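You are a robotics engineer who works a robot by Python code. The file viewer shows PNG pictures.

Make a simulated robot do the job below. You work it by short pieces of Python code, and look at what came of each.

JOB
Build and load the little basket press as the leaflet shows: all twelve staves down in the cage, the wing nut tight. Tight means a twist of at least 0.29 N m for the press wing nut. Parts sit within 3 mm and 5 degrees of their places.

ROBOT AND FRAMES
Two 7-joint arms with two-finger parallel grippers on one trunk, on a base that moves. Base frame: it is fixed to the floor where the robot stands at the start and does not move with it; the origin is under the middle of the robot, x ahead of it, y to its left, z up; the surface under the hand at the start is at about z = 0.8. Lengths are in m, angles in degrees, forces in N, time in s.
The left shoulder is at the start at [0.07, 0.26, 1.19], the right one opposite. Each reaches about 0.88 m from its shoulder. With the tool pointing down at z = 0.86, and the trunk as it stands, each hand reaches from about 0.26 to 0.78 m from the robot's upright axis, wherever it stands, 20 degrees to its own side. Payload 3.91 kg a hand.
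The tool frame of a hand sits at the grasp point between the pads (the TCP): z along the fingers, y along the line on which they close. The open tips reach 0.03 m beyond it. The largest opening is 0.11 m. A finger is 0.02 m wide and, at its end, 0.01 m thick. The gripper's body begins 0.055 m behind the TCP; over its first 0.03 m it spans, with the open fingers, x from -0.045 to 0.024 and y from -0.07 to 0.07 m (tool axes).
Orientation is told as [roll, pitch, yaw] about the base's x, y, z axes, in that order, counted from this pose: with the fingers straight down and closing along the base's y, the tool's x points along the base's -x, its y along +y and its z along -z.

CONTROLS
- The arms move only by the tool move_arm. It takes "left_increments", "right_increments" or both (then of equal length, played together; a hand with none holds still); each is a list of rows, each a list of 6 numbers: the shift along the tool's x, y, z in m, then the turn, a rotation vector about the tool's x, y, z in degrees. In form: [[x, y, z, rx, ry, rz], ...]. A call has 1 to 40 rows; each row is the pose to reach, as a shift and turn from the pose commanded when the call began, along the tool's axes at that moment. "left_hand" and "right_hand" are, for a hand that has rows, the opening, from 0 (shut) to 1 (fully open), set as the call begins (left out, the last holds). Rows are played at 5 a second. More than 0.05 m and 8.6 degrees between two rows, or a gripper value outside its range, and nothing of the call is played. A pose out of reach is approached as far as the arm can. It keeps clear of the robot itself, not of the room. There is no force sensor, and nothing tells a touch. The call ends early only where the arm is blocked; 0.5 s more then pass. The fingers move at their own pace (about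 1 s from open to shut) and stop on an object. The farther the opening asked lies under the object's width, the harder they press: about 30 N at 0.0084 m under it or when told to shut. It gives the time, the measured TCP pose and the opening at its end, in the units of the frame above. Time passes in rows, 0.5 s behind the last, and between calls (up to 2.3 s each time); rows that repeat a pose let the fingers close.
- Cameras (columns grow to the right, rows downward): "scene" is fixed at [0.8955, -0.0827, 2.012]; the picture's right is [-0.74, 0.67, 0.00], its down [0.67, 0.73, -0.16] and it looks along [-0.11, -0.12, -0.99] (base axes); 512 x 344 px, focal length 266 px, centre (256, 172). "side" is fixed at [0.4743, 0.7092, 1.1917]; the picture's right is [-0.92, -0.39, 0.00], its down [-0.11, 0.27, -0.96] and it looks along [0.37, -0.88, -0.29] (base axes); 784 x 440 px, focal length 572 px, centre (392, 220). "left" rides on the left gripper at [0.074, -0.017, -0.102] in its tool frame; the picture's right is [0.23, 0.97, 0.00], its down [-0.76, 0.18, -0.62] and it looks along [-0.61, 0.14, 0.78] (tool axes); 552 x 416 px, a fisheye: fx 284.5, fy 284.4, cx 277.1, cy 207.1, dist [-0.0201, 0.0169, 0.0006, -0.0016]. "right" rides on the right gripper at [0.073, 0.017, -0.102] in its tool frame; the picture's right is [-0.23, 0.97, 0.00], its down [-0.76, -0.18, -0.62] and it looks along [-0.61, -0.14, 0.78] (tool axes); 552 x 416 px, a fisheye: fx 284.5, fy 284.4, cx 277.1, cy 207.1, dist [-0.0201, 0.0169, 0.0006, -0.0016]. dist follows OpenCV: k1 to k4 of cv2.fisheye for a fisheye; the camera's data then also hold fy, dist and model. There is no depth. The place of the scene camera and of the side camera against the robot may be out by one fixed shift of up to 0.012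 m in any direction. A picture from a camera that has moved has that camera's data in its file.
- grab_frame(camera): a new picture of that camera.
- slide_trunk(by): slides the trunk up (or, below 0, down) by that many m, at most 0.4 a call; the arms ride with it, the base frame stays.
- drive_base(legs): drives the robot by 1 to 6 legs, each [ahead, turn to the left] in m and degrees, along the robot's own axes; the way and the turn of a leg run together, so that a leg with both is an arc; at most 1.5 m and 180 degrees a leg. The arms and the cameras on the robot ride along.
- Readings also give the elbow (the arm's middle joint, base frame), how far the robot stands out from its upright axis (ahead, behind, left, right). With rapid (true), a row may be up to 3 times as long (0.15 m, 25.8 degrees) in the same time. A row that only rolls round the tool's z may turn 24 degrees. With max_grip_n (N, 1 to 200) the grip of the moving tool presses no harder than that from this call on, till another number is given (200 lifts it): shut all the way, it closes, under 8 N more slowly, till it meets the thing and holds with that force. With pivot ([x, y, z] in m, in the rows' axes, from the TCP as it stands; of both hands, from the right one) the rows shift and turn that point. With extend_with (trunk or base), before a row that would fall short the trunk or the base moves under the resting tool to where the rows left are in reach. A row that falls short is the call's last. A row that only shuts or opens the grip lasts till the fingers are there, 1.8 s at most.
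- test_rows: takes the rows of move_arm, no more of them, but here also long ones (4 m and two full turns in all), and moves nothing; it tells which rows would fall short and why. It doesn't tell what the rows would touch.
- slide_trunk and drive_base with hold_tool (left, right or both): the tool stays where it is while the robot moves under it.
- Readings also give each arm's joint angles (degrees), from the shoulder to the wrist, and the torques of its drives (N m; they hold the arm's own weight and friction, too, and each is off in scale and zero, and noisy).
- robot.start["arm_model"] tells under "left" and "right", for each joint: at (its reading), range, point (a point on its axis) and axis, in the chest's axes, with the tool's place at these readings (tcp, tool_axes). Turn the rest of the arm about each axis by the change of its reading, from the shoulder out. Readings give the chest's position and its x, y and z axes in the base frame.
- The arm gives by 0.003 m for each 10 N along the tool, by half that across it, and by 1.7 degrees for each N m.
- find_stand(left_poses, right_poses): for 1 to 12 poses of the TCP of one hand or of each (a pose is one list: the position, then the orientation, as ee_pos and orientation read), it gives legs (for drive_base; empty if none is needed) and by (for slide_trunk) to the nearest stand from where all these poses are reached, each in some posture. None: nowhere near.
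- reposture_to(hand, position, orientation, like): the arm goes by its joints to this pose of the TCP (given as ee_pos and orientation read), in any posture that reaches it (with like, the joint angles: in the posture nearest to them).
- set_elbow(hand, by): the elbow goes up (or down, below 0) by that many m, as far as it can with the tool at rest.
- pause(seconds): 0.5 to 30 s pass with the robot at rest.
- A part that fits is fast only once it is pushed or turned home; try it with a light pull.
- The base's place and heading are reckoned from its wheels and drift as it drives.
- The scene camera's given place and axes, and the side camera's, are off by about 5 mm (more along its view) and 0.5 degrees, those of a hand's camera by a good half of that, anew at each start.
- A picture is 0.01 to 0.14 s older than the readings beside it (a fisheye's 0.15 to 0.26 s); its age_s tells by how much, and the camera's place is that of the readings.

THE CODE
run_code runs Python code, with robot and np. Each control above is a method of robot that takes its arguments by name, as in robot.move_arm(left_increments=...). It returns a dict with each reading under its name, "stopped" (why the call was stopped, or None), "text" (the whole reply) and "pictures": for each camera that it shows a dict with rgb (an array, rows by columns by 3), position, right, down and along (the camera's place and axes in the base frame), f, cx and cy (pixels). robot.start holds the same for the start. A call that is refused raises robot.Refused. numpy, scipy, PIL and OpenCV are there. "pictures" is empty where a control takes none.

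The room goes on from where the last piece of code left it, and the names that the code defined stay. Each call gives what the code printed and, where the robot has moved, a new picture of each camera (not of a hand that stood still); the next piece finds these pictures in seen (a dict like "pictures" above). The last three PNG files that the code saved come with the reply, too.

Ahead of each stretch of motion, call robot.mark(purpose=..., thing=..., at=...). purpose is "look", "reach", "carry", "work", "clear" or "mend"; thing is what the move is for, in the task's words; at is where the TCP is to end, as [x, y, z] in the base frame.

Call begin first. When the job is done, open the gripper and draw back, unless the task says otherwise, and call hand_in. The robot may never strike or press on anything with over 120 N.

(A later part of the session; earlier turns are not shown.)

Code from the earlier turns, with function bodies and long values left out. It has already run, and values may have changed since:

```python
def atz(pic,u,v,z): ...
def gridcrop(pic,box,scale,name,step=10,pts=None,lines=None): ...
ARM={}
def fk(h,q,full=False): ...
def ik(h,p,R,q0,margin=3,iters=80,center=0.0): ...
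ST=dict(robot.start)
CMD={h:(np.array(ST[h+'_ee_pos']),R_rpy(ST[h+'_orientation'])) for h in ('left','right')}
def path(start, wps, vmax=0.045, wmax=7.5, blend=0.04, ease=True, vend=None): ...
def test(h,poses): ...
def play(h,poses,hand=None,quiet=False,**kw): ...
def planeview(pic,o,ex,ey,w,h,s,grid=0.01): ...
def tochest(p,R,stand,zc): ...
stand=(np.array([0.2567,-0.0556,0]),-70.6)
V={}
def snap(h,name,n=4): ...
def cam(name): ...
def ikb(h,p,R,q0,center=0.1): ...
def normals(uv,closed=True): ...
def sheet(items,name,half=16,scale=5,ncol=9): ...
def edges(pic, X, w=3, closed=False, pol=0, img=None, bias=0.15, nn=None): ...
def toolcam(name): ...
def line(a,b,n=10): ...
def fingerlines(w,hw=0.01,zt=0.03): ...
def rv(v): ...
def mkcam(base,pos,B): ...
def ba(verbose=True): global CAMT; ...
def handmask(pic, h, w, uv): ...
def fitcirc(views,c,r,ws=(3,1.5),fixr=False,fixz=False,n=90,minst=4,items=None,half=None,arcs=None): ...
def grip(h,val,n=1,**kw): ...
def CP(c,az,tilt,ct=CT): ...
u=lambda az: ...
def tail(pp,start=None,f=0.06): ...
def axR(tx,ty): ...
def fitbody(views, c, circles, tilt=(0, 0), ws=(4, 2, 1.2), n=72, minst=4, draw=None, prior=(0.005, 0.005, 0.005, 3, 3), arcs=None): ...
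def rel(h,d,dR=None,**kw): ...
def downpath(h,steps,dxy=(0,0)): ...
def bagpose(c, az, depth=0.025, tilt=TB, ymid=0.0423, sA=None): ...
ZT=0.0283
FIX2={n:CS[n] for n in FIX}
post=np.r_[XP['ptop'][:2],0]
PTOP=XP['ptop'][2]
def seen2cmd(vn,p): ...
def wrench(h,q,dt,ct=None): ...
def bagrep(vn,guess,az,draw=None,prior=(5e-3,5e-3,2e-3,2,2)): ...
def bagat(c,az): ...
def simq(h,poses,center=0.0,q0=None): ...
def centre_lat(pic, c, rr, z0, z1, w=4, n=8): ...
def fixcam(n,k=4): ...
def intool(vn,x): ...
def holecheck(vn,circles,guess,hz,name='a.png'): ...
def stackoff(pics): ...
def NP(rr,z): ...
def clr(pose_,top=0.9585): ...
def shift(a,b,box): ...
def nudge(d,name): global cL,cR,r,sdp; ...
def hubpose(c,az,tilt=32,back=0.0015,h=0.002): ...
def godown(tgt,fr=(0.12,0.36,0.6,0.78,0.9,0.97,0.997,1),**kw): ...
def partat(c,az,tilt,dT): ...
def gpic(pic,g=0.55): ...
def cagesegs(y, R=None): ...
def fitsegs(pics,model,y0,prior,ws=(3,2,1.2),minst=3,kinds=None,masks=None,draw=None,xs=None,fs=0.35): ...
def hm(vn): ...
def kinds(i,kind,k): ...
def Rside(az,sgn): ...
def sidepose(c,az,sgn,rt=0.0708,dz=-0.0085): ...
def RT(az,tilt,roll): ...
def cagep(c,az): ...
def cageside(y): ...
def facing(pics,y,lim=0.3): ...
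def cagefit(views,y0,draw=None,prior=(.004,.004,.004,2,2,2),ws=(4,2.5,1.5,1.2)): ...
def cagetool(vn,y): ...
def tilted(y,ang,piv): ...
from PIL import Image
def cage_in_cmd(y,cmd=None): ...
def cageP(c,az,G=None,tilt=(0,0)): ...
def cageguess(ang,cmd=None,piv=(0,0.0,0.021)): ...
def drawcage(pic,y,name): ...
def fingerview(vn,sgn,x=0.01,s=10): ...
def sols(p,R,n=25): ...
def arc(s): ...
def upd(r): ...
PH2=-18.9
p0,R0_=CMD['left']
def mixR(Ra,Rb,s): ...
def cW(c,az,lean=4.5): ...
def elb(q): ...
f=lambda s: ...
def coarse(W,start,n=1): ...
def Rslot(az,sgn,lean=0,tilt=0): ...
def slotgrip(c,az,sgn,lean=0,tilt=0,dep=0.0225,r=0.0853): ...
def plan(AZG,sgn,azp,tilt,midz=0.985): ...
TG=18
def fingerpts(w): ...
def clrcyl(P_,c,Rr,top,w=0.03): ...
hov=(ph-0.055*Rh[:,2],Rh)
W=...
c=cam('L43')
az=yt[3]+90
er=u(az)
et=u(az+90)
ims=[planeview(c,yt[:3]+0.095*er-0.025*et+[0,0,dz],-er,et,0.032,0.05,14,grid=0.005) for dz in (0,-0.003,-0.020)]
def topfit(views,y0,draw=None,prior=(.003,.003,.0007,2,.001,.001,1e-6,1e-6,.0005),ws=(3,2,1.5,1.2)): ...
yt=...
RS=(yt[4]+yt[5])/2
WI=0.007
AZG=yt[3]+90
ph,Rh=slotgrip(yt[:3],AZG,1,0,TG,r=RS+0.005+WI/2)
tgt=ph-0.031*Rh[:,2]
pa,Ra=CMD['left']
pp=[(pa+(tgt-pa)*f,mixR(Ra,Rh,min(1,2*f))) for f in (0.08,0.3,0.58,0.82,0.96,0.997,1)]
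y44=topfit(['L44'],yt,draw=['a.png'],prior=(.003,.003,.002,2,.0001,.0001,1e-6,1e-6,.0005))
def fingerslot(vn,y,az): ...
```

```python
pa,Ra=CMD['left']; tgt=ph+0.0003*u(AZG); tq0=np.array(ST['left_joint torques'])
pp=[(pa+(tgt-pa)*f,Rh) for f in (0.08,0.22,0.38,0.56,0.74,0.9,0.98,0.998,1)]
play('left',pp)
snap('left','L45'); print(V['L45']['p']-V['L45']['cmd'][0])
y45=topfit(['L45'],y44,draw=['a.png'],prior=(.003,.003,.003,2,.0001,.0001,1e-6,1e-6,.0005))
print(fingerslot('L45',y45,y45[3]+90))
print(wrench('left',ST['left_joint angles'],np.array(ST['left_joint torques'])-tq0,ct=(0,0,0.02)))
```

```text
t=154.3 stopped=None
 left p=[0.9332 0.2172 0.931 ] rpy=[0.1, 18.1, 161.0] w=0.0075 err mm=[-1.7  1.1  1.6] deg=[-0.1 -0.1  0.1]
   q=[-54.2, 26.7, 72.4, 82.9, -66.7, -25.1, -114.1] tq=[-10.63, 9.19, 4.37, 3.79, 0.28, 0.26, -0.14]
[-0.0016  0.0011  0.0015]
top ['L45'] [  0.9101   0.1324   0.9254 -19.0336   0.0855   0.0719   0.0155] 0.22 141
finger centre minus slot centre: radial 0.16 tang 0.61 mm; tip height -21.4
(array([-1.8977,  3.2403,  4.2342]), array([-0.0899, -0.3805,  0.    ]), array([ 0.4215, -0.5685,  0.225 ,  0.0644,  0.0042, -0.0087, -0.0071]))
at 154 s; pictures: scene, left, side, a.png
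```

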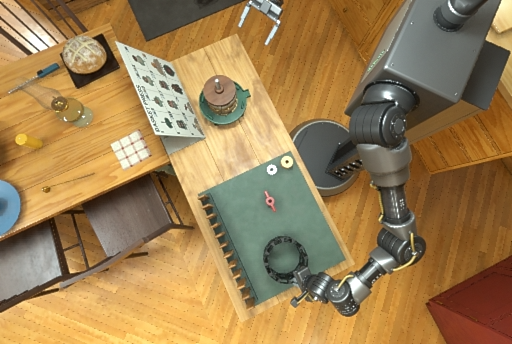

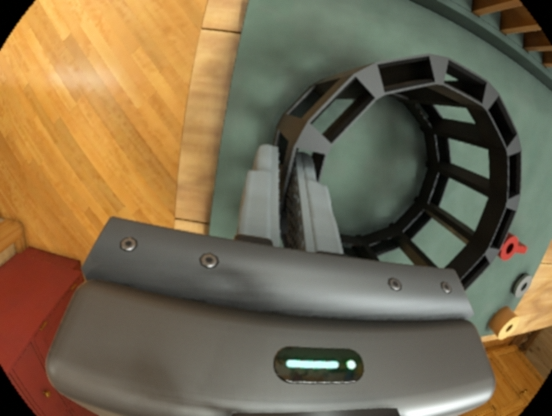

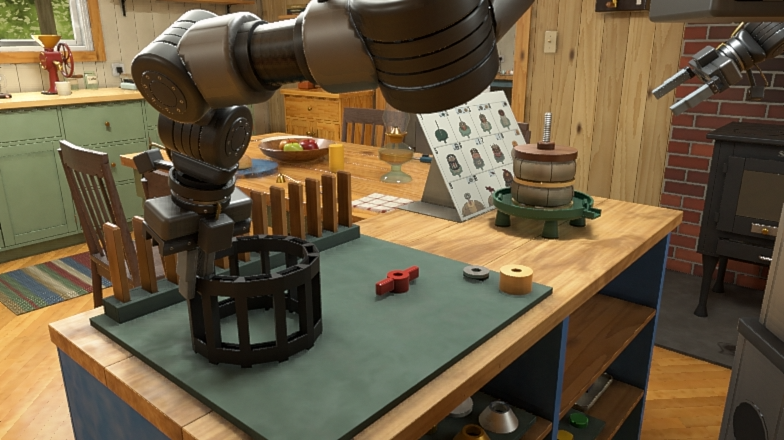

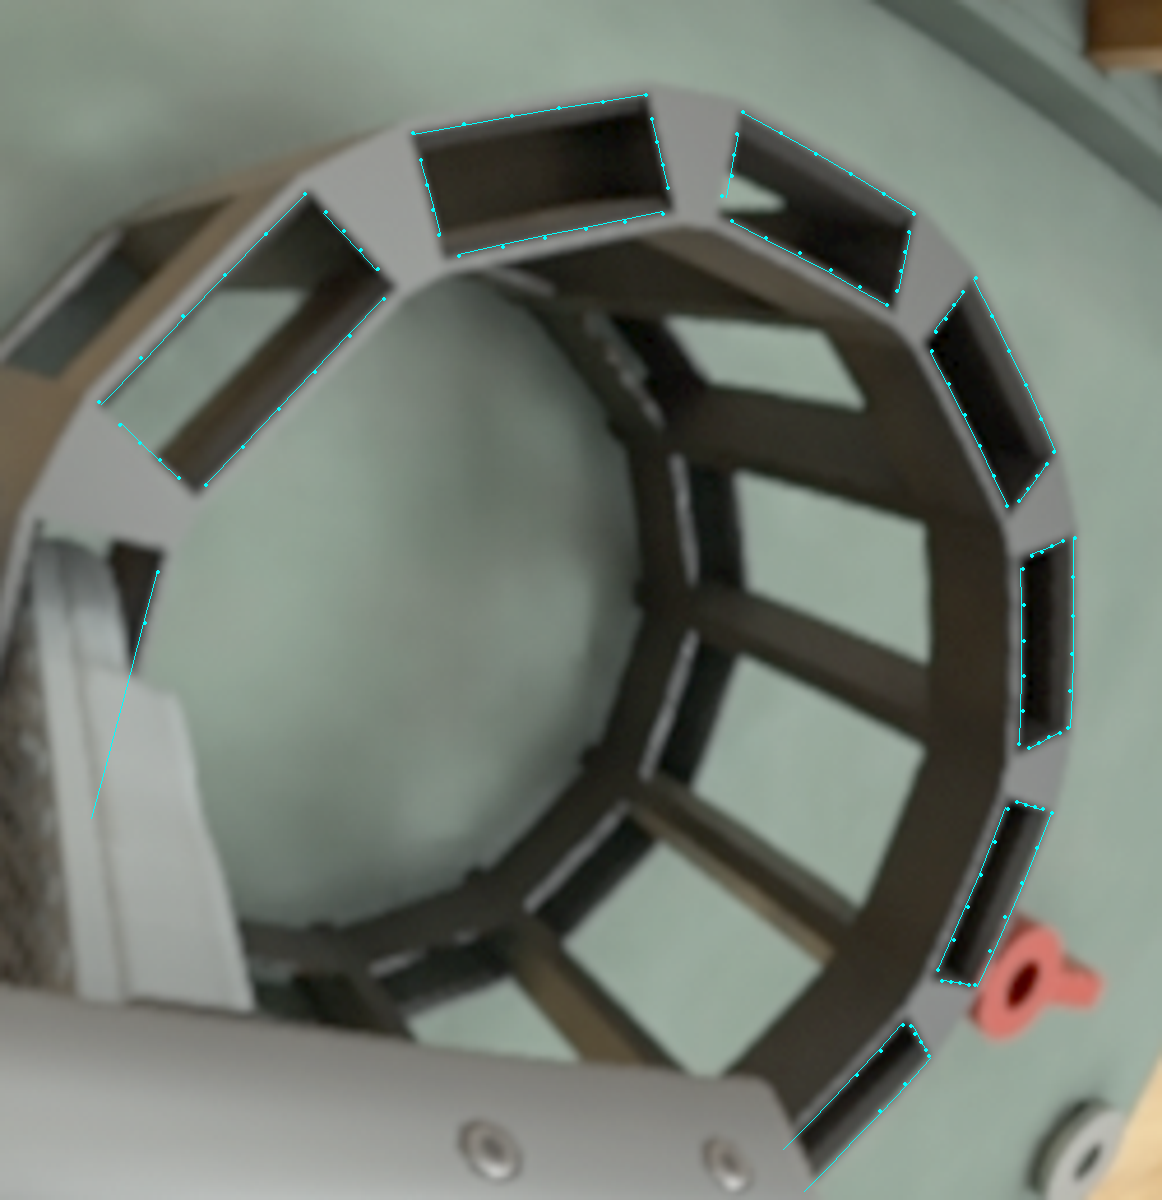

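```python
pa,Ra=CMD['left']
play('left',[(pa+0.0028*Ra[:,2],Ra)],quiet=True)
pa,Ra=CMD['left']
play('left',[(pa-0.0007*u(AZG),Ra),(pa-0.0015*u(AZG),Ra)],hand=0.0,max_grip_n=200); tq_free=np.array(ST['left_joint torques'])
pa,Ra=CMD['left']; piv=pa+Ra@[0,0,0.015]
def leanp(P_,ang,az,d=(0,0,0)):
    piv=P_[0]+P_[1]@[0,0,0.015]; R=rv(np.radians(ang)*u(az+90))@P_[1]; return (piv+np.array(d)-R@[0,0,0.015],R)
tgt=leanp(CMD['left'],5.5,AZG,(0,0,0.028))
robot.mark(purpose='carry',thing='cage',at=[float(x) for x in tgt[0]])
play('left',tail(path(CMD['left'],[tgt],vmax=0.007,wmax=1.5)))
snap('left','L46'); fixcam('side')
def topmodel(y): # cx,cy,z,phi,tx,ty
    return cagesegs([y[0],y[1],y[2],y[3],0.0854,0.0720,0.0715,0.0857,0.0154],axR(y[4],y[5]))
def topfit6(views,y0,draw=None,prior=(.003,.003,.004,2,3,3),ws=(4,3,2,1.5,1.2)):
    pics=[cam(v) if v in V else FIX2[v] for v in views]
    y,e,n=fitsegs(pics,topmodel,y0,prior,ws=ws,minst=3,masks=[hm(v) if v in V else None for v in views],draw=draw); print('top6',views,y,round(e,2),n); return y
for t in (0,2,4):
    w=-t*u(AZG+90); y46=topfit6(['L46'],np.r_[y45[:2],y45[2]+0.027-0.0014*t,y45[3],w[:2]],draw=['a.png'] if t==2 else None)
drawcage(FIX2['side'],y46,'b.png')
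```

```text
t=155.5 stopped=None
 left p=[0.933  0.2151 0.9316] rpy=[0.1, 18.2, 160.8] w=0.0028 err mm=[-2.2  0.7  4.8] deg=[-0.2 -0.2 -0.1]
   q=[-54.2, 26.7, 72.2, 83.2, -66.7, -25.1, -114.0] tq=[-9.97, 6.96, 3.06, 3.42, 0.17, -0.22, -0.04]
t=158.1 stopped=None
 left p=[0.9358 0.2152 0.9545] rpy=[5.9, 18.0, 162.5] w=0.0035 err mm=[ 0.1 -0.5 -0.2] deg=[-0.1 -0.  -0.2]
   q=[-56.8, 28.4, 75.7, 82.2, -71.8, -18.1, -110.7] tq=[-12.82, 11.6, 9.0, 5.72, 1.12, 1.11, 0.23]
top6 ['L46'] [  0.9119   0.1317   0.9528 -19.6041  -1.7873   0.8187] 0.19 138
top6 ['L46'] [  0.912    0.1321   0.9494 -19.5785   0.287   -2.0965] 0.35 93
top6 ['L46'] [  0.9115   0.1338   0.9503 -20.5229   3.201   -0.3798] 0.28 69
at 158 s; pictures: scene, left, side, a.png, b.png
```

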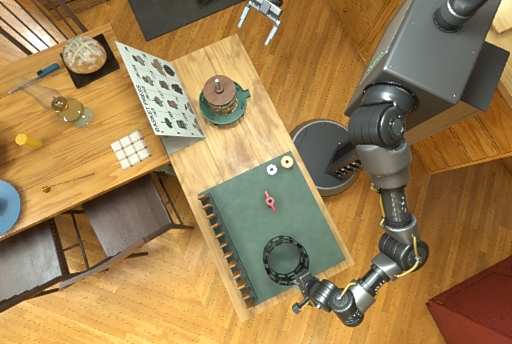

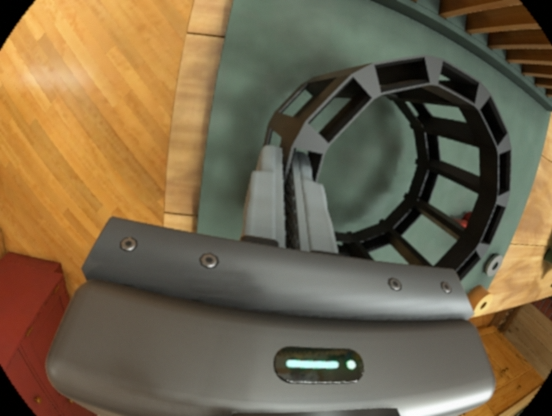

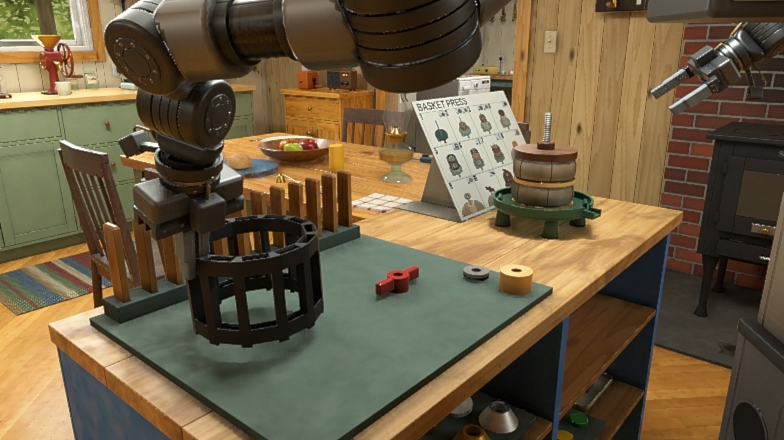

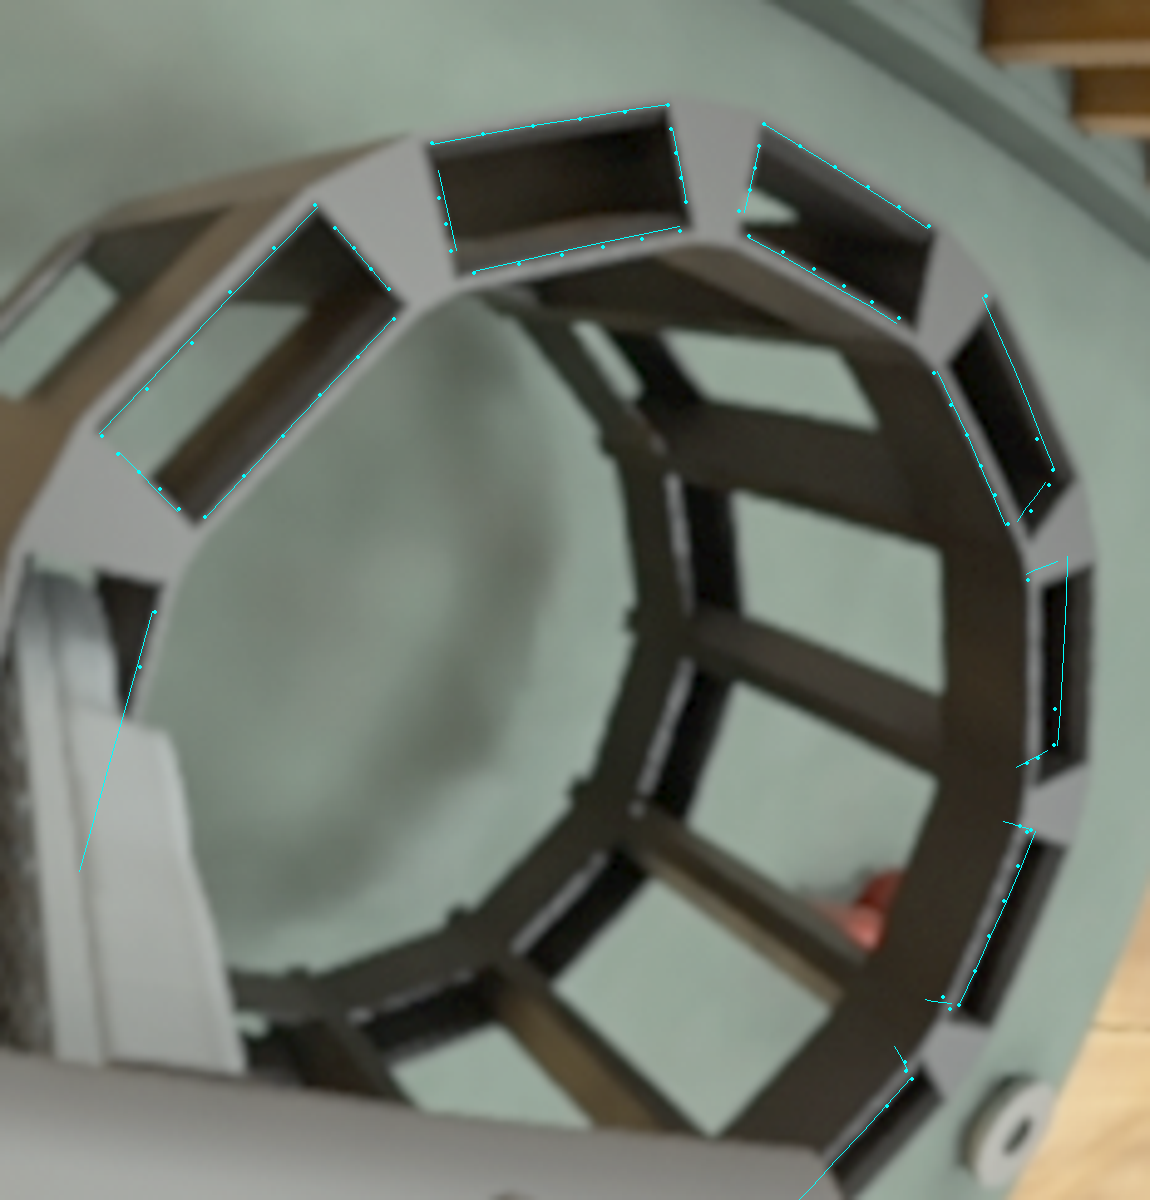

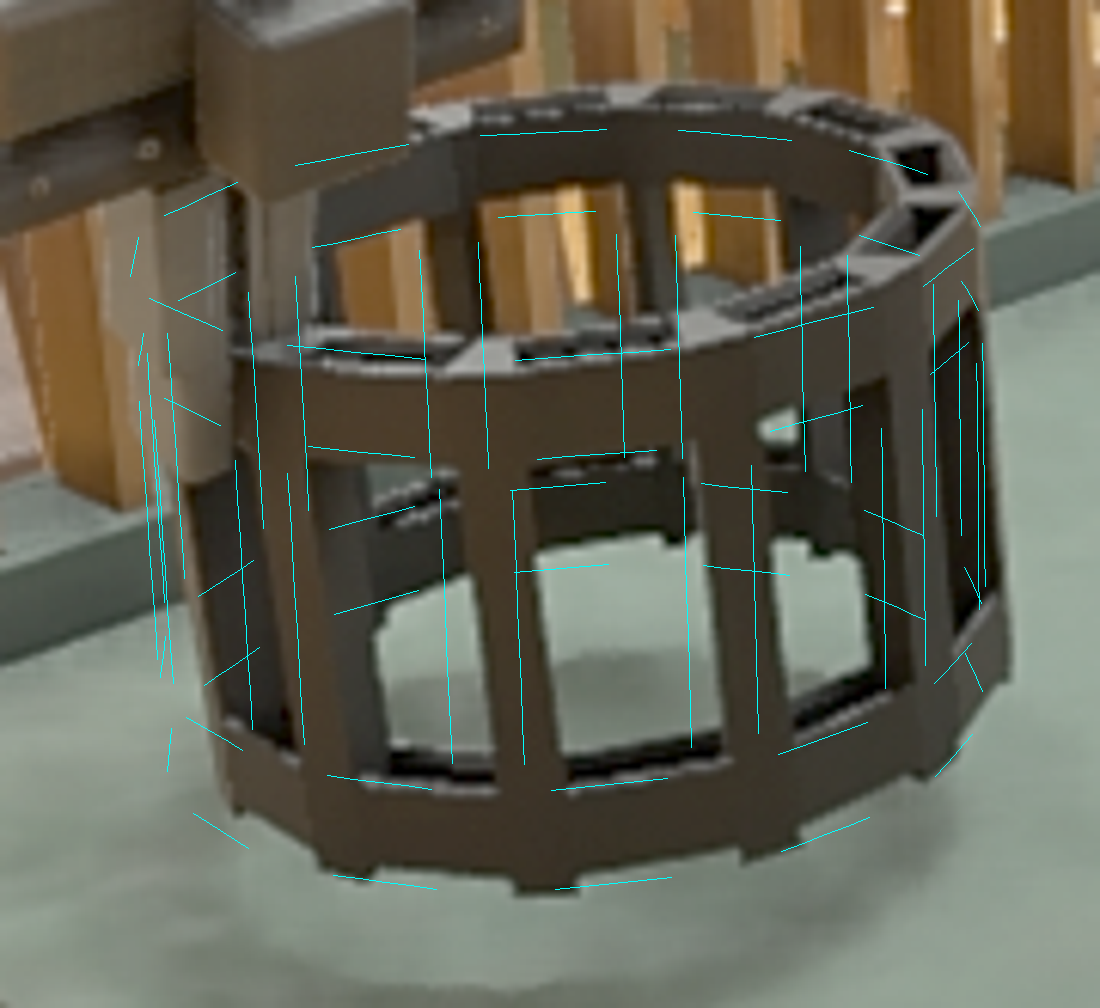

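```python
y46=topfit6(['L46'],[0.9119,0.1317,0.9528,-19.6,-1.79,0.82],draw=['a.png'])
y46[3]+=90; GC=cage_in_cmd(y46); print(GC, np.linalg.det(GC[1]))
def iklow(p,R,q0,k=1.0,margin=1.5,it=40):
    q,e=ikb('left',p,R,q0,center=0)
    pc,Rc=tochest(p,R,stand,ST['chest position'][2]); m=ARM['left']; lo=m['rng'][:,0]+margin; hi=m['rng'][:,1]-margin
    for i in range(it):
        pp_,RR,pts,axs=fk('left',q,True); J=np.vstack([np.cross(axs,pp_-pts).T,0.25*axs.T]); nv=np.linalg.svd(J)[2][-1]
        g=sum(np.cross(axs[j],pts[3]-pts[j])[2]*nv[j] for j in range(3)); qn=q-np.sign(g)*k*nv*2
        if (qn<lo).any() or (qn>hi).any() or abs(g)<0.01: break
        q,e=ik('left',pc,Rc,qn,margin=margin)
    return q,e
azp=6.5; AZ0=y46[3]; f=lambda s: AZ0+(azp-AZ0)*s
def carry(midz=0.98,a=(0.3,0.6,0.85),P1=(0.895,-0.07),P2=(0.83,-0.27,1.03),P3=(0.745,-0.42,1.165)):
    return [cageP([0.91,0.10,midz-0.01],f(0.04)),cageP([*P1,midz],f(a[0])),cageP(P2,f(a[1])),cageP(P3,f(a[2])),cageP(np.r_[post[:2],1.18],azp),cageP(np.r_[post[:2],0.964],azp)]
pp=path(CMD['left'],carry(),vmax=0.04); Q=simq('left',pp); np.set_printoptions(suppress=True); print(np.c_[Q[:,:7].round(),(Q[:,7]*1e3).round(1)][::2])
q=ST['left_joint angles']
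for P_ in pp[::1]:
    q,e=iklow(*P_,q); print(P_[0].round(2),q.round(),round(e*1e3,1),elb(q).round(2))
```

```text
top6 ['L46'] [  0.9119   0.1316   0.9528 -19.6095  -1.7918   0.83  ] 0.19 138
(array([0.0018, 0.0866, 0.0113]), array([[ 0.0266, -0.9498,  0.3117],
       [-0.9981, -0.0077,  0.0617],
       [-0.0562, -0.3127, -0.9482]])) 1.0000000000000002
[[ -57.    29.    76.    85.   -73.   -20.  -108.     0. ]
 [ -54.    32.    72.    96.   -77.   -24.  -101.     0. ]
 [ -49.    37.    66.   101.   -79.   -27.   -95.     0. ]
 [ -44.    43.    58.   106.   -82.   -28.   -88.     0. ]
 [ -38.    52.    48.   111.   -83.   -28.   -78.     0. ]
 [ -26.    61.    32.   113.   -83.   -27.   -70.     0.1]
 [  -5.    69.     9.   115.   -84.   -24.   -62.     0.1]
 [  32.    74.   -28.   116.   -84.   -18.   -53.     0. ]
 [  72.    71.   -66.   115.   -83.   -12.   -49.     0. ]
 [  86.    61.   -78.   110.   -83.    -9.   -47.     0. ]
 [  88.    50.   -79.   102.   -83.    -9.   -48.     0. ]
 [  86.    40.   -81.    92.   -80.   -11.   -52.     0. ]
 [  78.    40.   -84.    89.   -71.   -16.   -57.     0. ]
 [  71.    38.   -86.    83.   -62.   -19.   -64.     0. ]
 [  68.    37.   -87.    79.   -57.   -19.   -68.     0.2]]
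[0.94 0.2  0.96] [ -49.   27.   84.   83.  -82.  -27. -113.] 0.0 [0.63 0.26 1.19]
[0.94 0.17 0.97] [ -50.   29.   80.   90.  -82.  -27. -107.] 0.0 [0.64 0.26 1.19]
[0.94 0.13 0.98] [ -50.   31.   76.   95.  -82.  -27. -102.] 0.0 [0.65 0.26 1.19]
[0.94 0.09 0.98] [-49.  33.  72.  98. -82. -27. -99.] 0.0 [0.67 0.25 1.19]
[0.94 0.05 0.98] [-47.  36.  67. 101. -82. -28. -95.] 0.1 [0.69 0.24 1.2 ]
[0.94 0.01 0.99] [-45.  40.  63. 103. -82. -28. -92.] 0.0 [0.71 0.23 1.2 ]
[ 0.94 -0.03  0.99] [-44.  43.  58. 106. -82. -28. -88.] 0.1 [0.73 0.21 1.2 ]
[ 0.93 -0.06  1.  ] [-42.  48.  53. 109. -82. -28. -82.] 0.0 [0.76 0.2  1.21]
[ 0.92 -0.1   1.01] [-39.  52.  47. 111. -82. -28. -78.] 0.1 [0.78 0.18 1.22]
[ 0.92 -0.14  1.02] [-34.  57.  40. 113. -82. -27. -73.] 0.0 [0.81 0.16 1.23]
[ 0.91 -0.17  1.02] [-28.  62.  32. 113. -81. -27. -70.] 0.1 [0.83 0.13 1.24]
[ 0.9  -0.21  1.04] [-18.  66.  21. 114. -82. -26. -66.] 0.1 [0.85 0.1  1.25]
[ 0.89 -0.24  1.05] [ -6.  70.   8. 115. -82. -24. -61.] 0.0 [0.87 0.07 1.27]
[ 0.88 -0.27  1.08] [ 11.  74.  -9. 116. -82. -21. -57.] 0.0 [0.88 0.04 1.3 ]
[ 0.87 -0.3   1.1 ] [ 34.  75. -31. 116. -82. -18. -53.] 0.0 [0.89 0.01 1.32]
[ 0.85 -0.33  1.12] [ 57.  74. -53. 116. -82. -15. -50.] 0.0 [ 0.9  -0.03  1.35]
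[ 0.84 -0.36  1.15] [ 73.  71. -67. 115. -82. -12. -49.] 0.1 [ 0.9  -0.06  1.37]
[ 0.82 -0.39  1.16] [ 83.  67. -75. 112. -82. -10. -48.] 0.1 [ 0.9  -0.09  1.39]
[ 0.8  -0.42  1.17] [ 87.  61. -79. 110. -82.  -9. -47.] 0.1 [ 0.89 -0.13  1.39]
[ 0.78 -0.45  1.18] [ 89.  56. -81. 106. -82.  -9. -47.] 0.0 [ 0.88 -0.16  1.4 ]
[ 0.76 -0.49  1.18] [ 89.  50. -82. 102. -82.  -9. -48.] 0.0 [ 0.87 -0.2   1.4 ]
[ 0.74 -0.52  1.18] [ 90.  44. -82.  97. -82.  -9. -49.] 0.0 [ 0.85 -0.23  1.4 ]
[ 0.72 -0.54  1.16] [ 84.  40. -78.  92. -82. -12. -53.] 0.1 [ 0.84 -0.25  1.38]
[ 0.72 -0.54  1.12] [ 77.  39. -72.  89. -82. -18. -57.] 0.2 [ 0.83 -0.25  1.34]
[ 0.72 -0.54  1.08] [ 68.  38. -64.  86. -82. -24. -62.] 0.0 [ 0.82 -0.25  1.3 ]
[ 0.72 -0.54  1.04] [ 60.  35. -55.  82. -82. -31. -70.] 0.1 [ 0.81 -0.24  1.25]
[ 0.72 -0.54  1.  ] [ 52.  32. -44.  78. -82. -38. -79.] 0.2 [ 0.79 -0.23  1.21]
[ 0.72 -0.54  0.98] [ 45.  27. -32.  74. -82. -47. -88.] 0.1 [ 0.76 -0.23  1.18]
[ 0.72 -0.54  0.97] [ 42.  25. -26.  72. -82. -51. -93.] 0.1 [ 0.75 -0.23  1.16]
at 158 s; pictures: a.png
```

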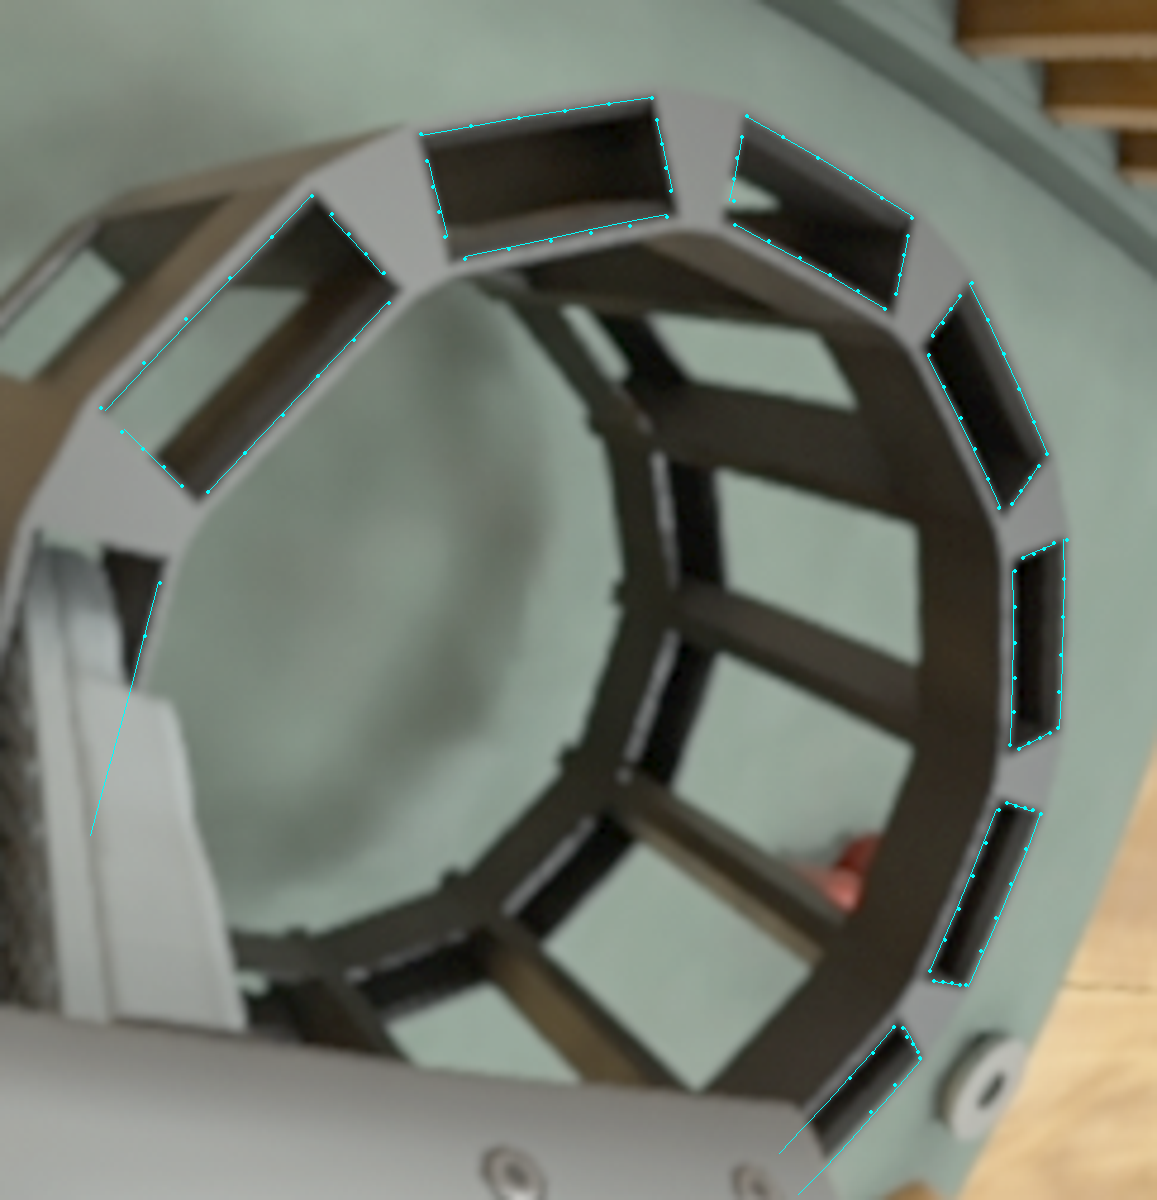

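```python
probe=[slotgrip(np.r_[post[:2],0.964],50,1,0,8),slotgrip(np.r_[post[:2],0.93],96.5,1,0,0)]
for kw in (dict(),dict(midz=0.97,P2=(0.83,-0.27,0.99),P3=(0.76,-0.39,1.15)),dict(midz=0.97,P1=(0.88,-0.07),P2=(0.80,-0.27,0.98),P3=(0.74,-0.39,1.13),a=(0.15,0.45,0.75))):
    W=carry(**kw); pp=path(CMD['left'],W,vmax=0.04); n=len(pp); pr=path(pp[-1],probe,vmax=0.06,wmax=25,ease=False)
    print(n,test('left',pp+pr)); 
    for c in (0,0.01,0.03): Q=simq('left',pp,center=c); print('  ',c,Q[:,1].max().round(),Q[-1].round(),Q[:,4].min().round())
```

```text
29 every row is in reach
   0 74.0 [ 68.  37. -87.  79. -57. -19. -68.   0.] -84.0
   0.01 84.0 [ 72.  37. -94.  80. -54. -17. -65.   0.] -83.0
   0.03 85.0 [ 70.  37. -92.  79. -55. -18. -66.   0.] -81.0
29 every row is in reach
   0 74.0 [ 68.  37. -87.  79. -57. -20. -68.   0.] -84.0
   0.01 75.0 [ 71.  37. -94.  80. -54. -17. -65.   0.] -83.0
   0.03 80.0 [ 70.  37. -92.  79. -55. -18. -66.   0.] -81.0
29 every row is in reach
   0 73.0 [ 68.  37. -87.  79. -57. -20. -68.   0.] -84.0
   0.01 73.0 [ 71.  37. -94.  80. -54. -17. -65.   0.] -83.0
   0.03 78.0 [ 70.  37. -92.  79. -55. -18. -66.   0.] -81.0
at 158 s; pictures: scene, side
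```

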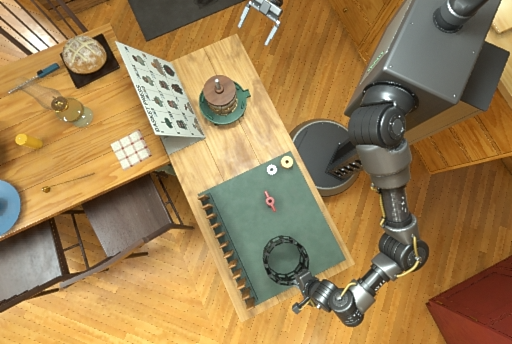

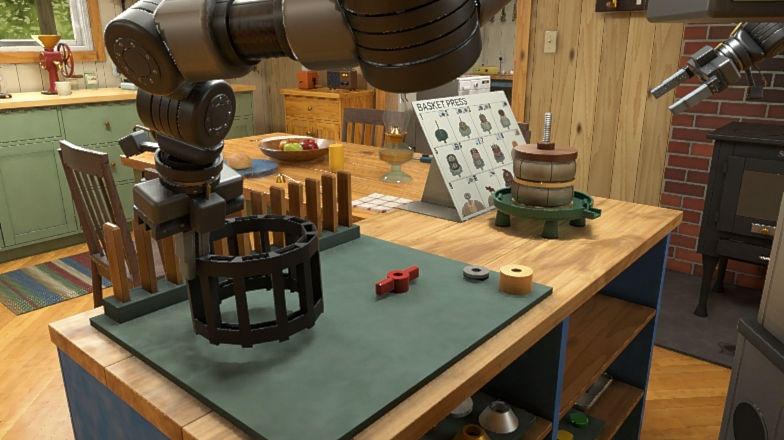

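```python
W=[cageP([0.91,0.10,0.968],f(0.04)),cageP([0.89,-0.07,0.975],f(0.25)),cageP([0.825,-0.26,0.995],f(0.55)),cageP([0.765,-0.375,1.13],f(0.8)),cageP([0.71,-0.455,1.187],f(0.93)),cageP(np.r_[post[:2]+[0.008,0.012],1.187],azp),cageP(np.r_[post[:2],1.15],azp),cageP(np.r_[post[:2],1.104],azp)]
pp=tail(path(CMD['left'],W,vmax=0.031,wmax=6,blend=0.025,vend=0.2)); print(len(pp),test('left',pp+path(pp[-1],probe,vmax=0.12,wmax=25,ease=False)))
cs=np.array([P_[0]+P_[1]@GC[0] for P_ in pp]); print(np.c_[np.linalg.norm(cs[:,:2]-post[:2],axis=1),cs[:,2]-0.114].round(3)[12:].T)
robot.mark(purpose='carry',thing='cage',at=[float(x) for x in cageP(np.r_[post[:2],0.964],azp)[0]])
assert len(pp)<=40
play('left',pp); print(ST['left_elbow'],ST['chest position'])
snap('left','L47'); snap('right','R47'); fixcam('side')
y47=topfit6(['L47'],np.r_[post[:2],1.104,azp,0,0],draw=['a.png'])
Image.fromarray(np.hstack([V['L47']['rgb'],V['R47']['rgb'][::-1,::-1]])).resize((2208,832),Image.BICUBIC).save('b.png')
```

```text
34 every row is in reach
[[0.395 0.367 0.341 0.32  0.3   0.28  0.26  0.24  0.218 0.194 0.168 0.143 0.116 0.086 0.057 0.027 0.006 0.001 0.    0.    0.    0.   ]
 [0.877 0.88  0.892 0.913 0.934 0.955 0.977 0.998 1.017 1.033 1.048 1.062 1.072 1.073 1.073 1.071 1.052 1.027 1.009 0.996 0.99  0.99 ]]
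t=166.2 stopped=None
 left p=[ 0.7225 -0.5413  1.1086] rpy=[3.6, 18.4, 98.0] w=0.0035 err mm=[-0.5  0.4 -0.2] deg=[-0.2 -0.1 -0.1]
   q=[91.4, 40.3, -101.0, 93.1, -63.6, -8.8, -50.5] tq=[26.91, -0.3, 11.86, 0.61, 1.97, -0.08, 0.2]
[0.8386, -0.2497, 1.4045] [0.257, -0.0546, 1.404]
top6 ['L47'] [ 0.6365 -0.5556  1.1037  6.5969 -0.4204 -0.3648] 0.2 125
at 166 s; pictures: scene, left, side, a.png
```

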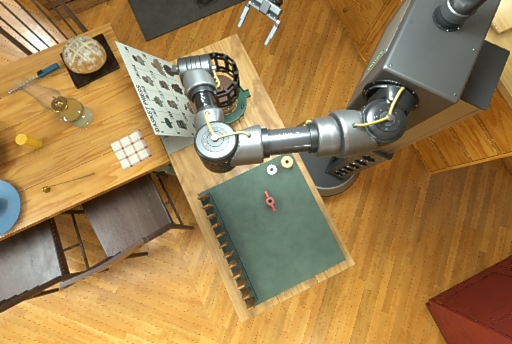

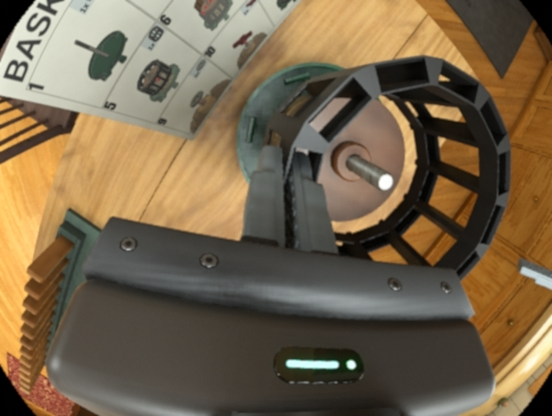

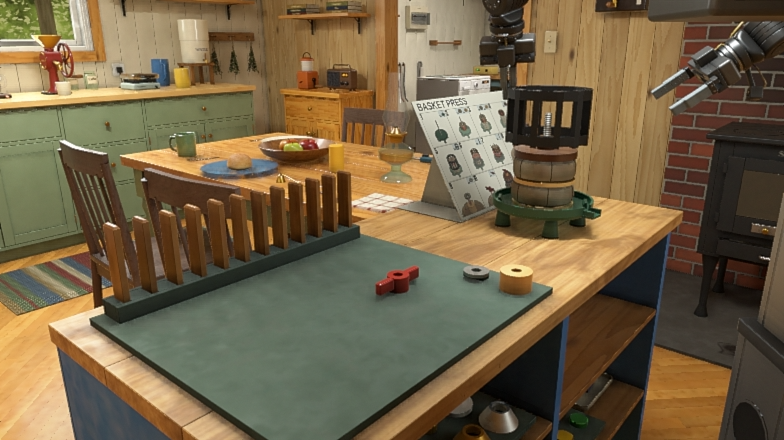

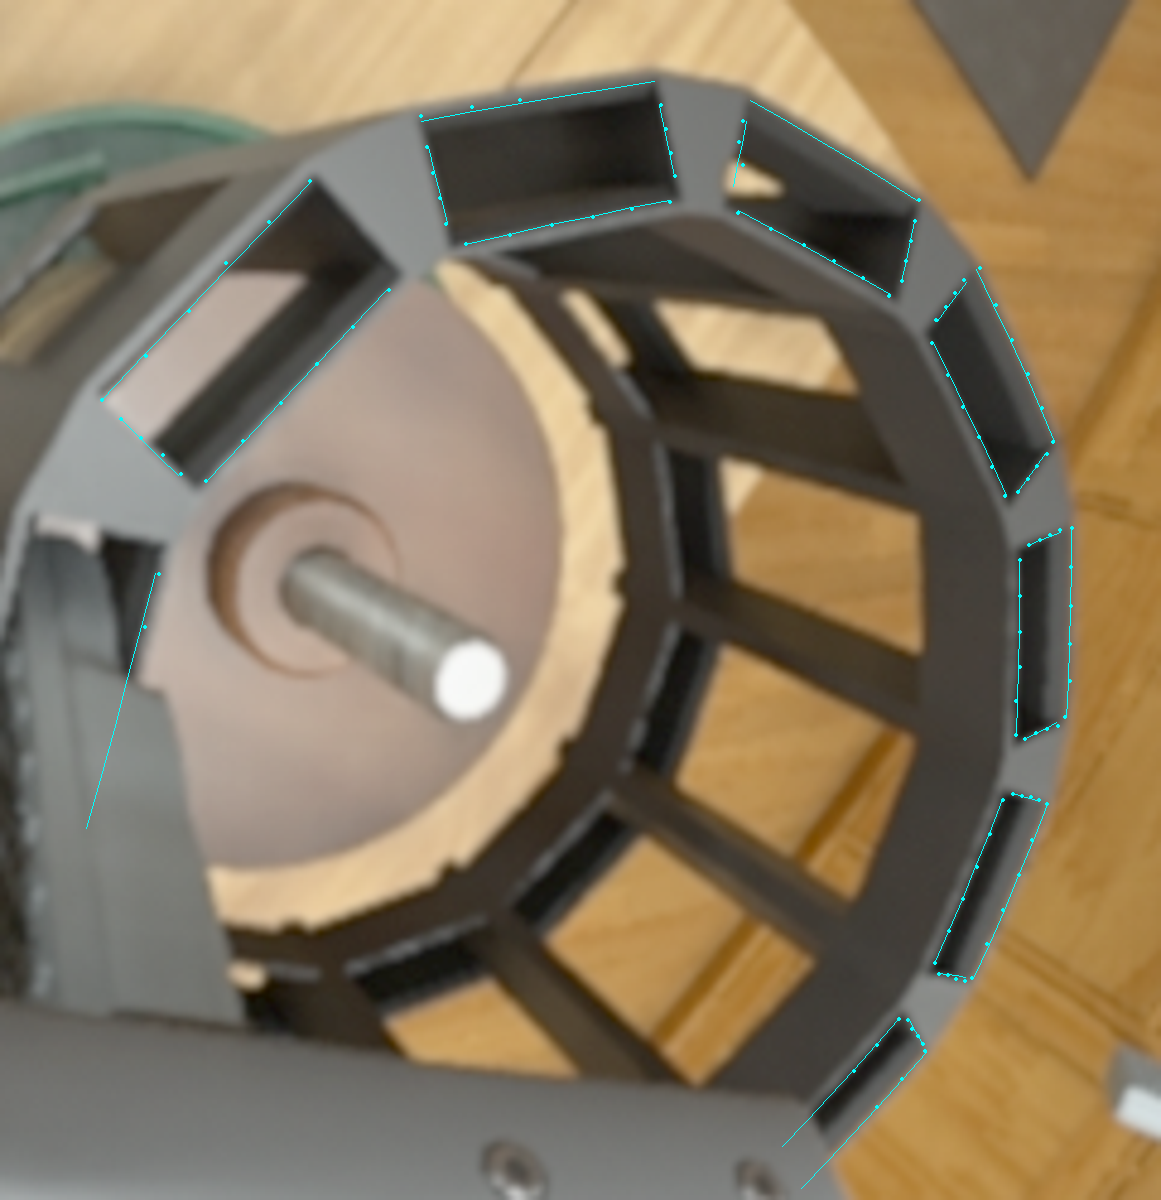

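```python
c=cam('L47'); r=cam('R47')
gridcrop(gpic(c,0.7),(225,50,345,190),9,'a.png',10)
rr=dict(r); gridcrop(gpic(rr,0.6),(185,0,365,235),6,'b.png',20)
gridcrop(gpic(FIX2['side'],0.7),(485,75,610,245),7,'c.png',10)
```

```text
at 166 s; pictures: a.png, b.png, c.png
```

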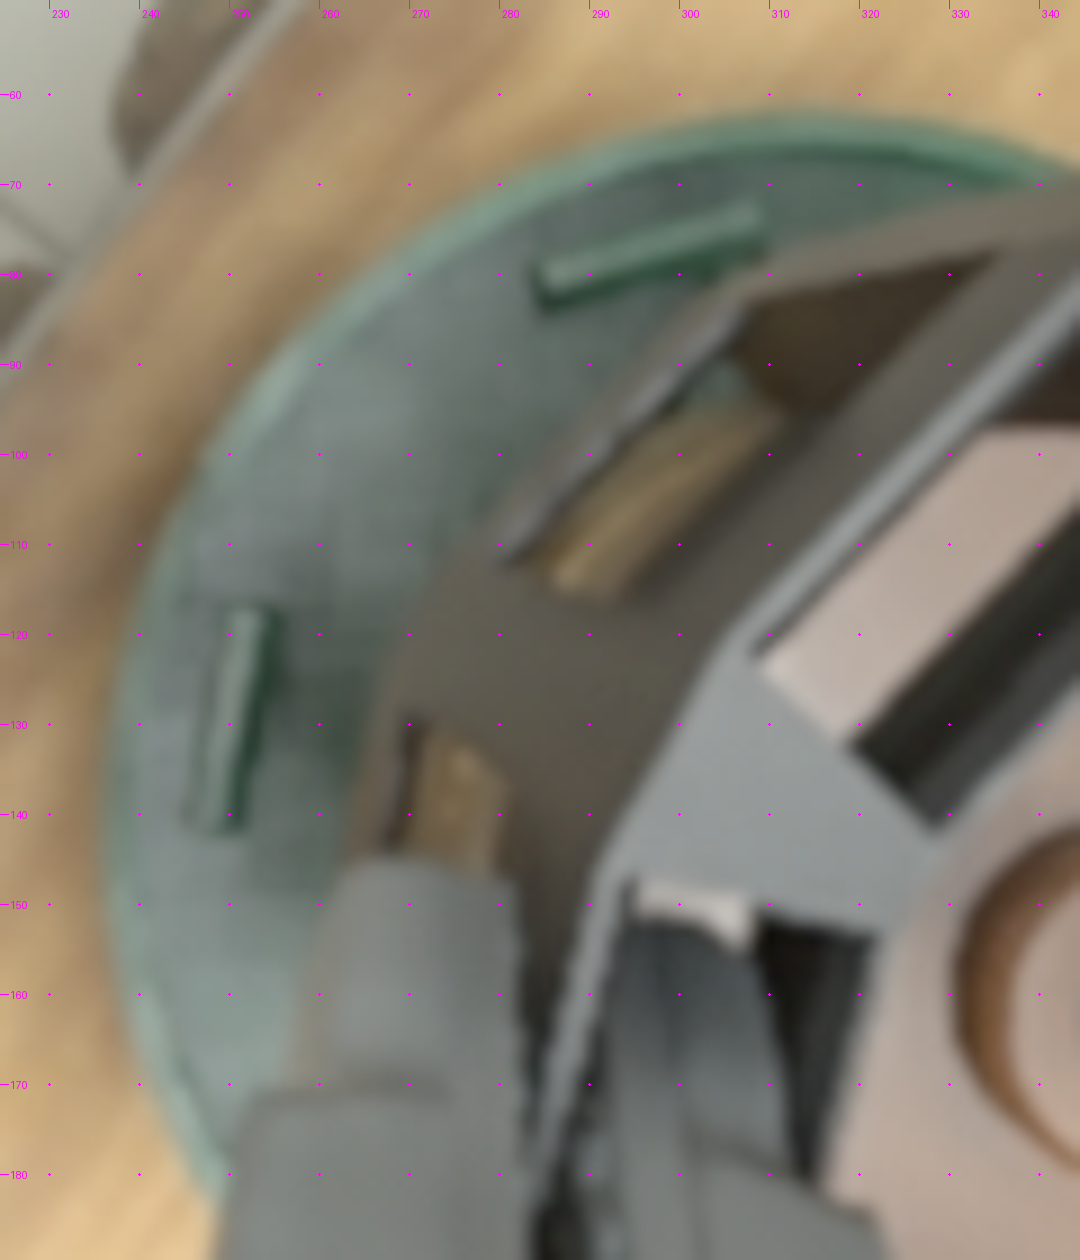

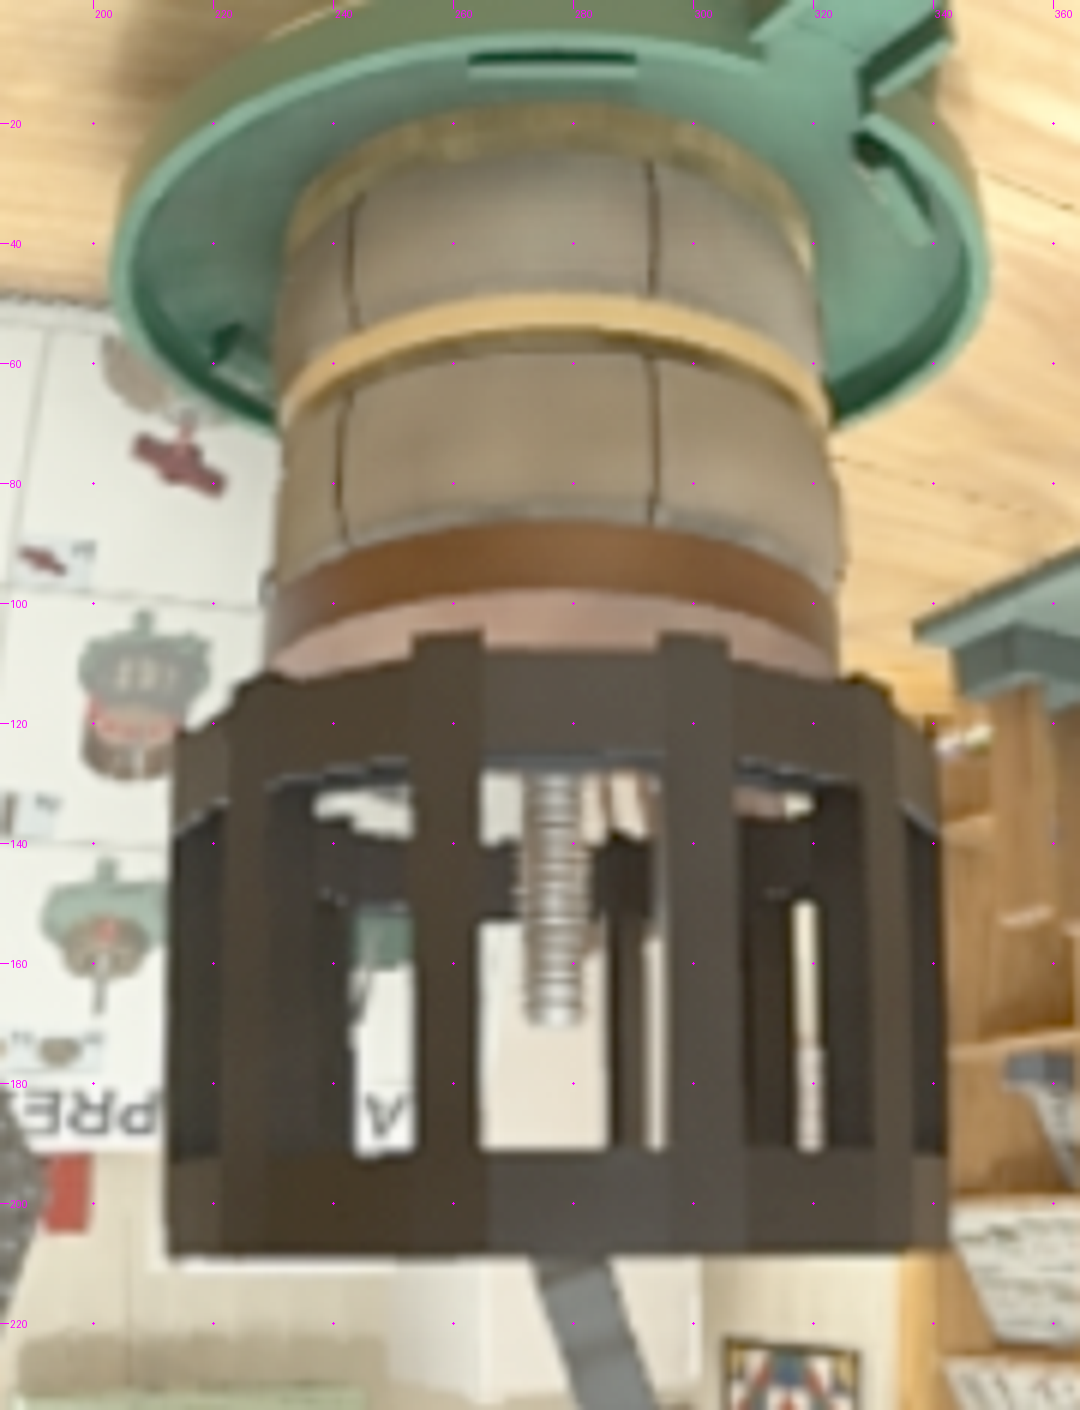

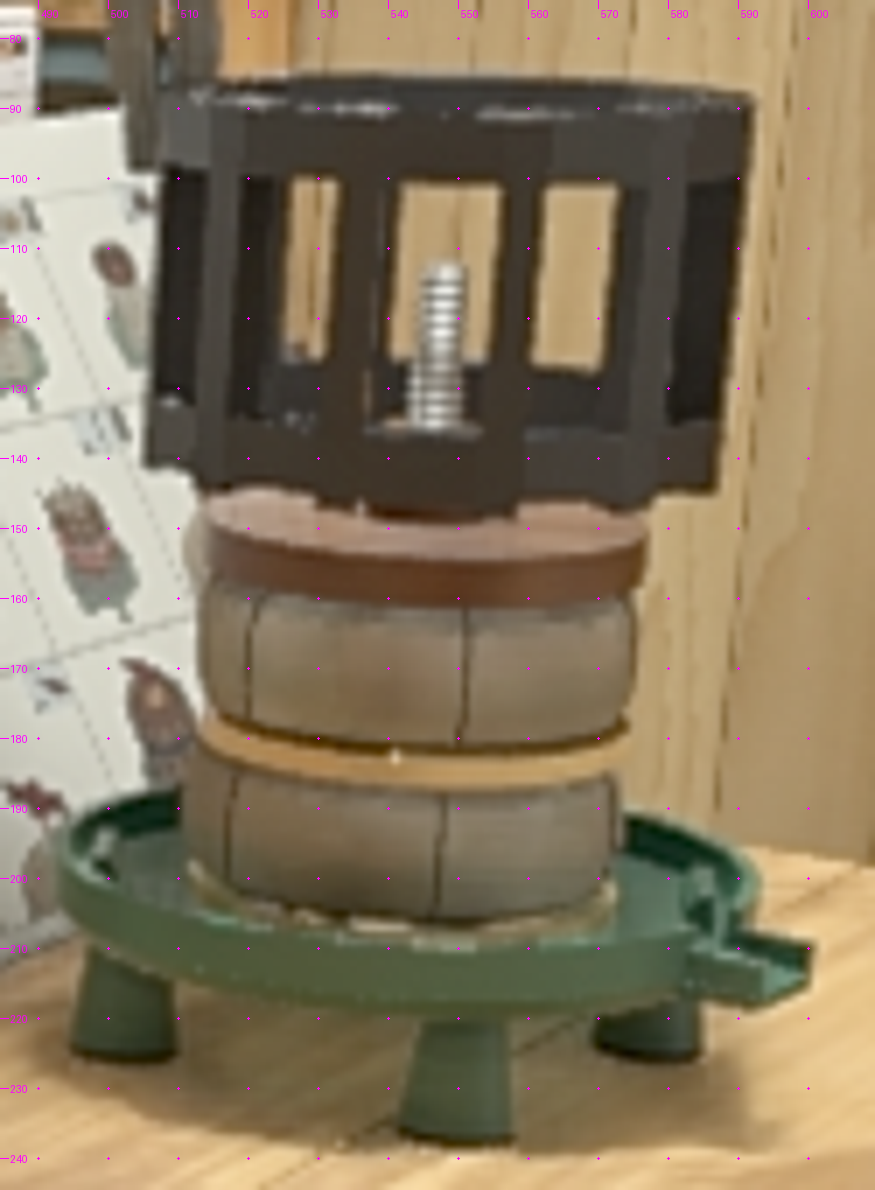

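```python
def pol(X): d=np.array(X)[:2]-post[:2]; return round(np.hypot(*d),4),round(np.degrees(np.arctan2(d[1],d[0])),1)
for nm,pic,a,b in (('L lug11',c,(252.8,117.0),(248.3,141.5)),('L lug1',c,(285.0,80.5),(308.5,73.0)),('R lug7',r,(262.8,11.3),(290.4,11.5))):
    A=atz(pic,np.array(a),0.862); B=atz(pic,np.array(b),0.862); print(nm,pol(A),pol(B),pol((A+B)/2),np.linalg.norm(A-B).round(4),np.degrees(np.arctan2(*(B-A)[1::-1])).round(1))
print('post top L',fitcirc(['L47'],np.r_[post[:2],PTOP],0.0068,fixz=True))
print('plate L',fitcirc(['L47'],np.r_[post[:2],0.974],0.0665,fixz=True,fixr=True,arcs=[(100,180)]))
print('plate R',fitcirc(['R47'],np.r_[post[:2],0.974],0.0665,fixz=True,arcs=[(0,60)]))
yR=cagefit(['R47'],np.r_[post[:2],1.104,azp,0,0],draw=['a.png'])
yS=cagefit(['side'],np.r_[post[:2],1.104,azp,0,0],draw=['b.png'])
def botring(y):
    R_=axR(y[4],y[5]); out=[]
    for k in range(12):
        er=R_@u(y[3]+30*k); et=R_@u(y[3]+30*k+90); b=y[:3]-0.110*R_[:,2]+0.070*er
        out.append(('bi',k,line(b-0.012*et,b+0.012*et,6)))
    return out
def kin(i,kind,k): return kind!='bi' or k in (5,6,7,8,9)
yL,e,n=fitsegs([c],lambda y:topmodel(y)+botring(y),y47,(.003,.003,.004,2,3,3),ws=(3,2,1.2),kinds=kin,masks=[hm('L47')],draw=['c.png']); print(yL,e,n)
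for y in (y47,yL,yR,yS): print('bottom',((y[:3]-0.114*axR(y[4],y[5])[:,2])[:2]-post[:2])*1e3,'top',(y[:2]-post[:2])*1e3)
```

```text
Traceback (most recent call last):
  File "code110", line 3, in <module>
    A=atz(pic,np.array(a),0.862); B=atz(pic,np.array(b),0.862); print(nm,pol(A),pol(B),pol((A+B)/2),np.linalg.norm(A-B).round(4),np.degrees(np.arctan2(*(B-A)[1::-1])).round(1))
TypeError: atz() missing 1 required positional argument: 'z'
at 166 s; pictures: none, as the robot has not moved
```

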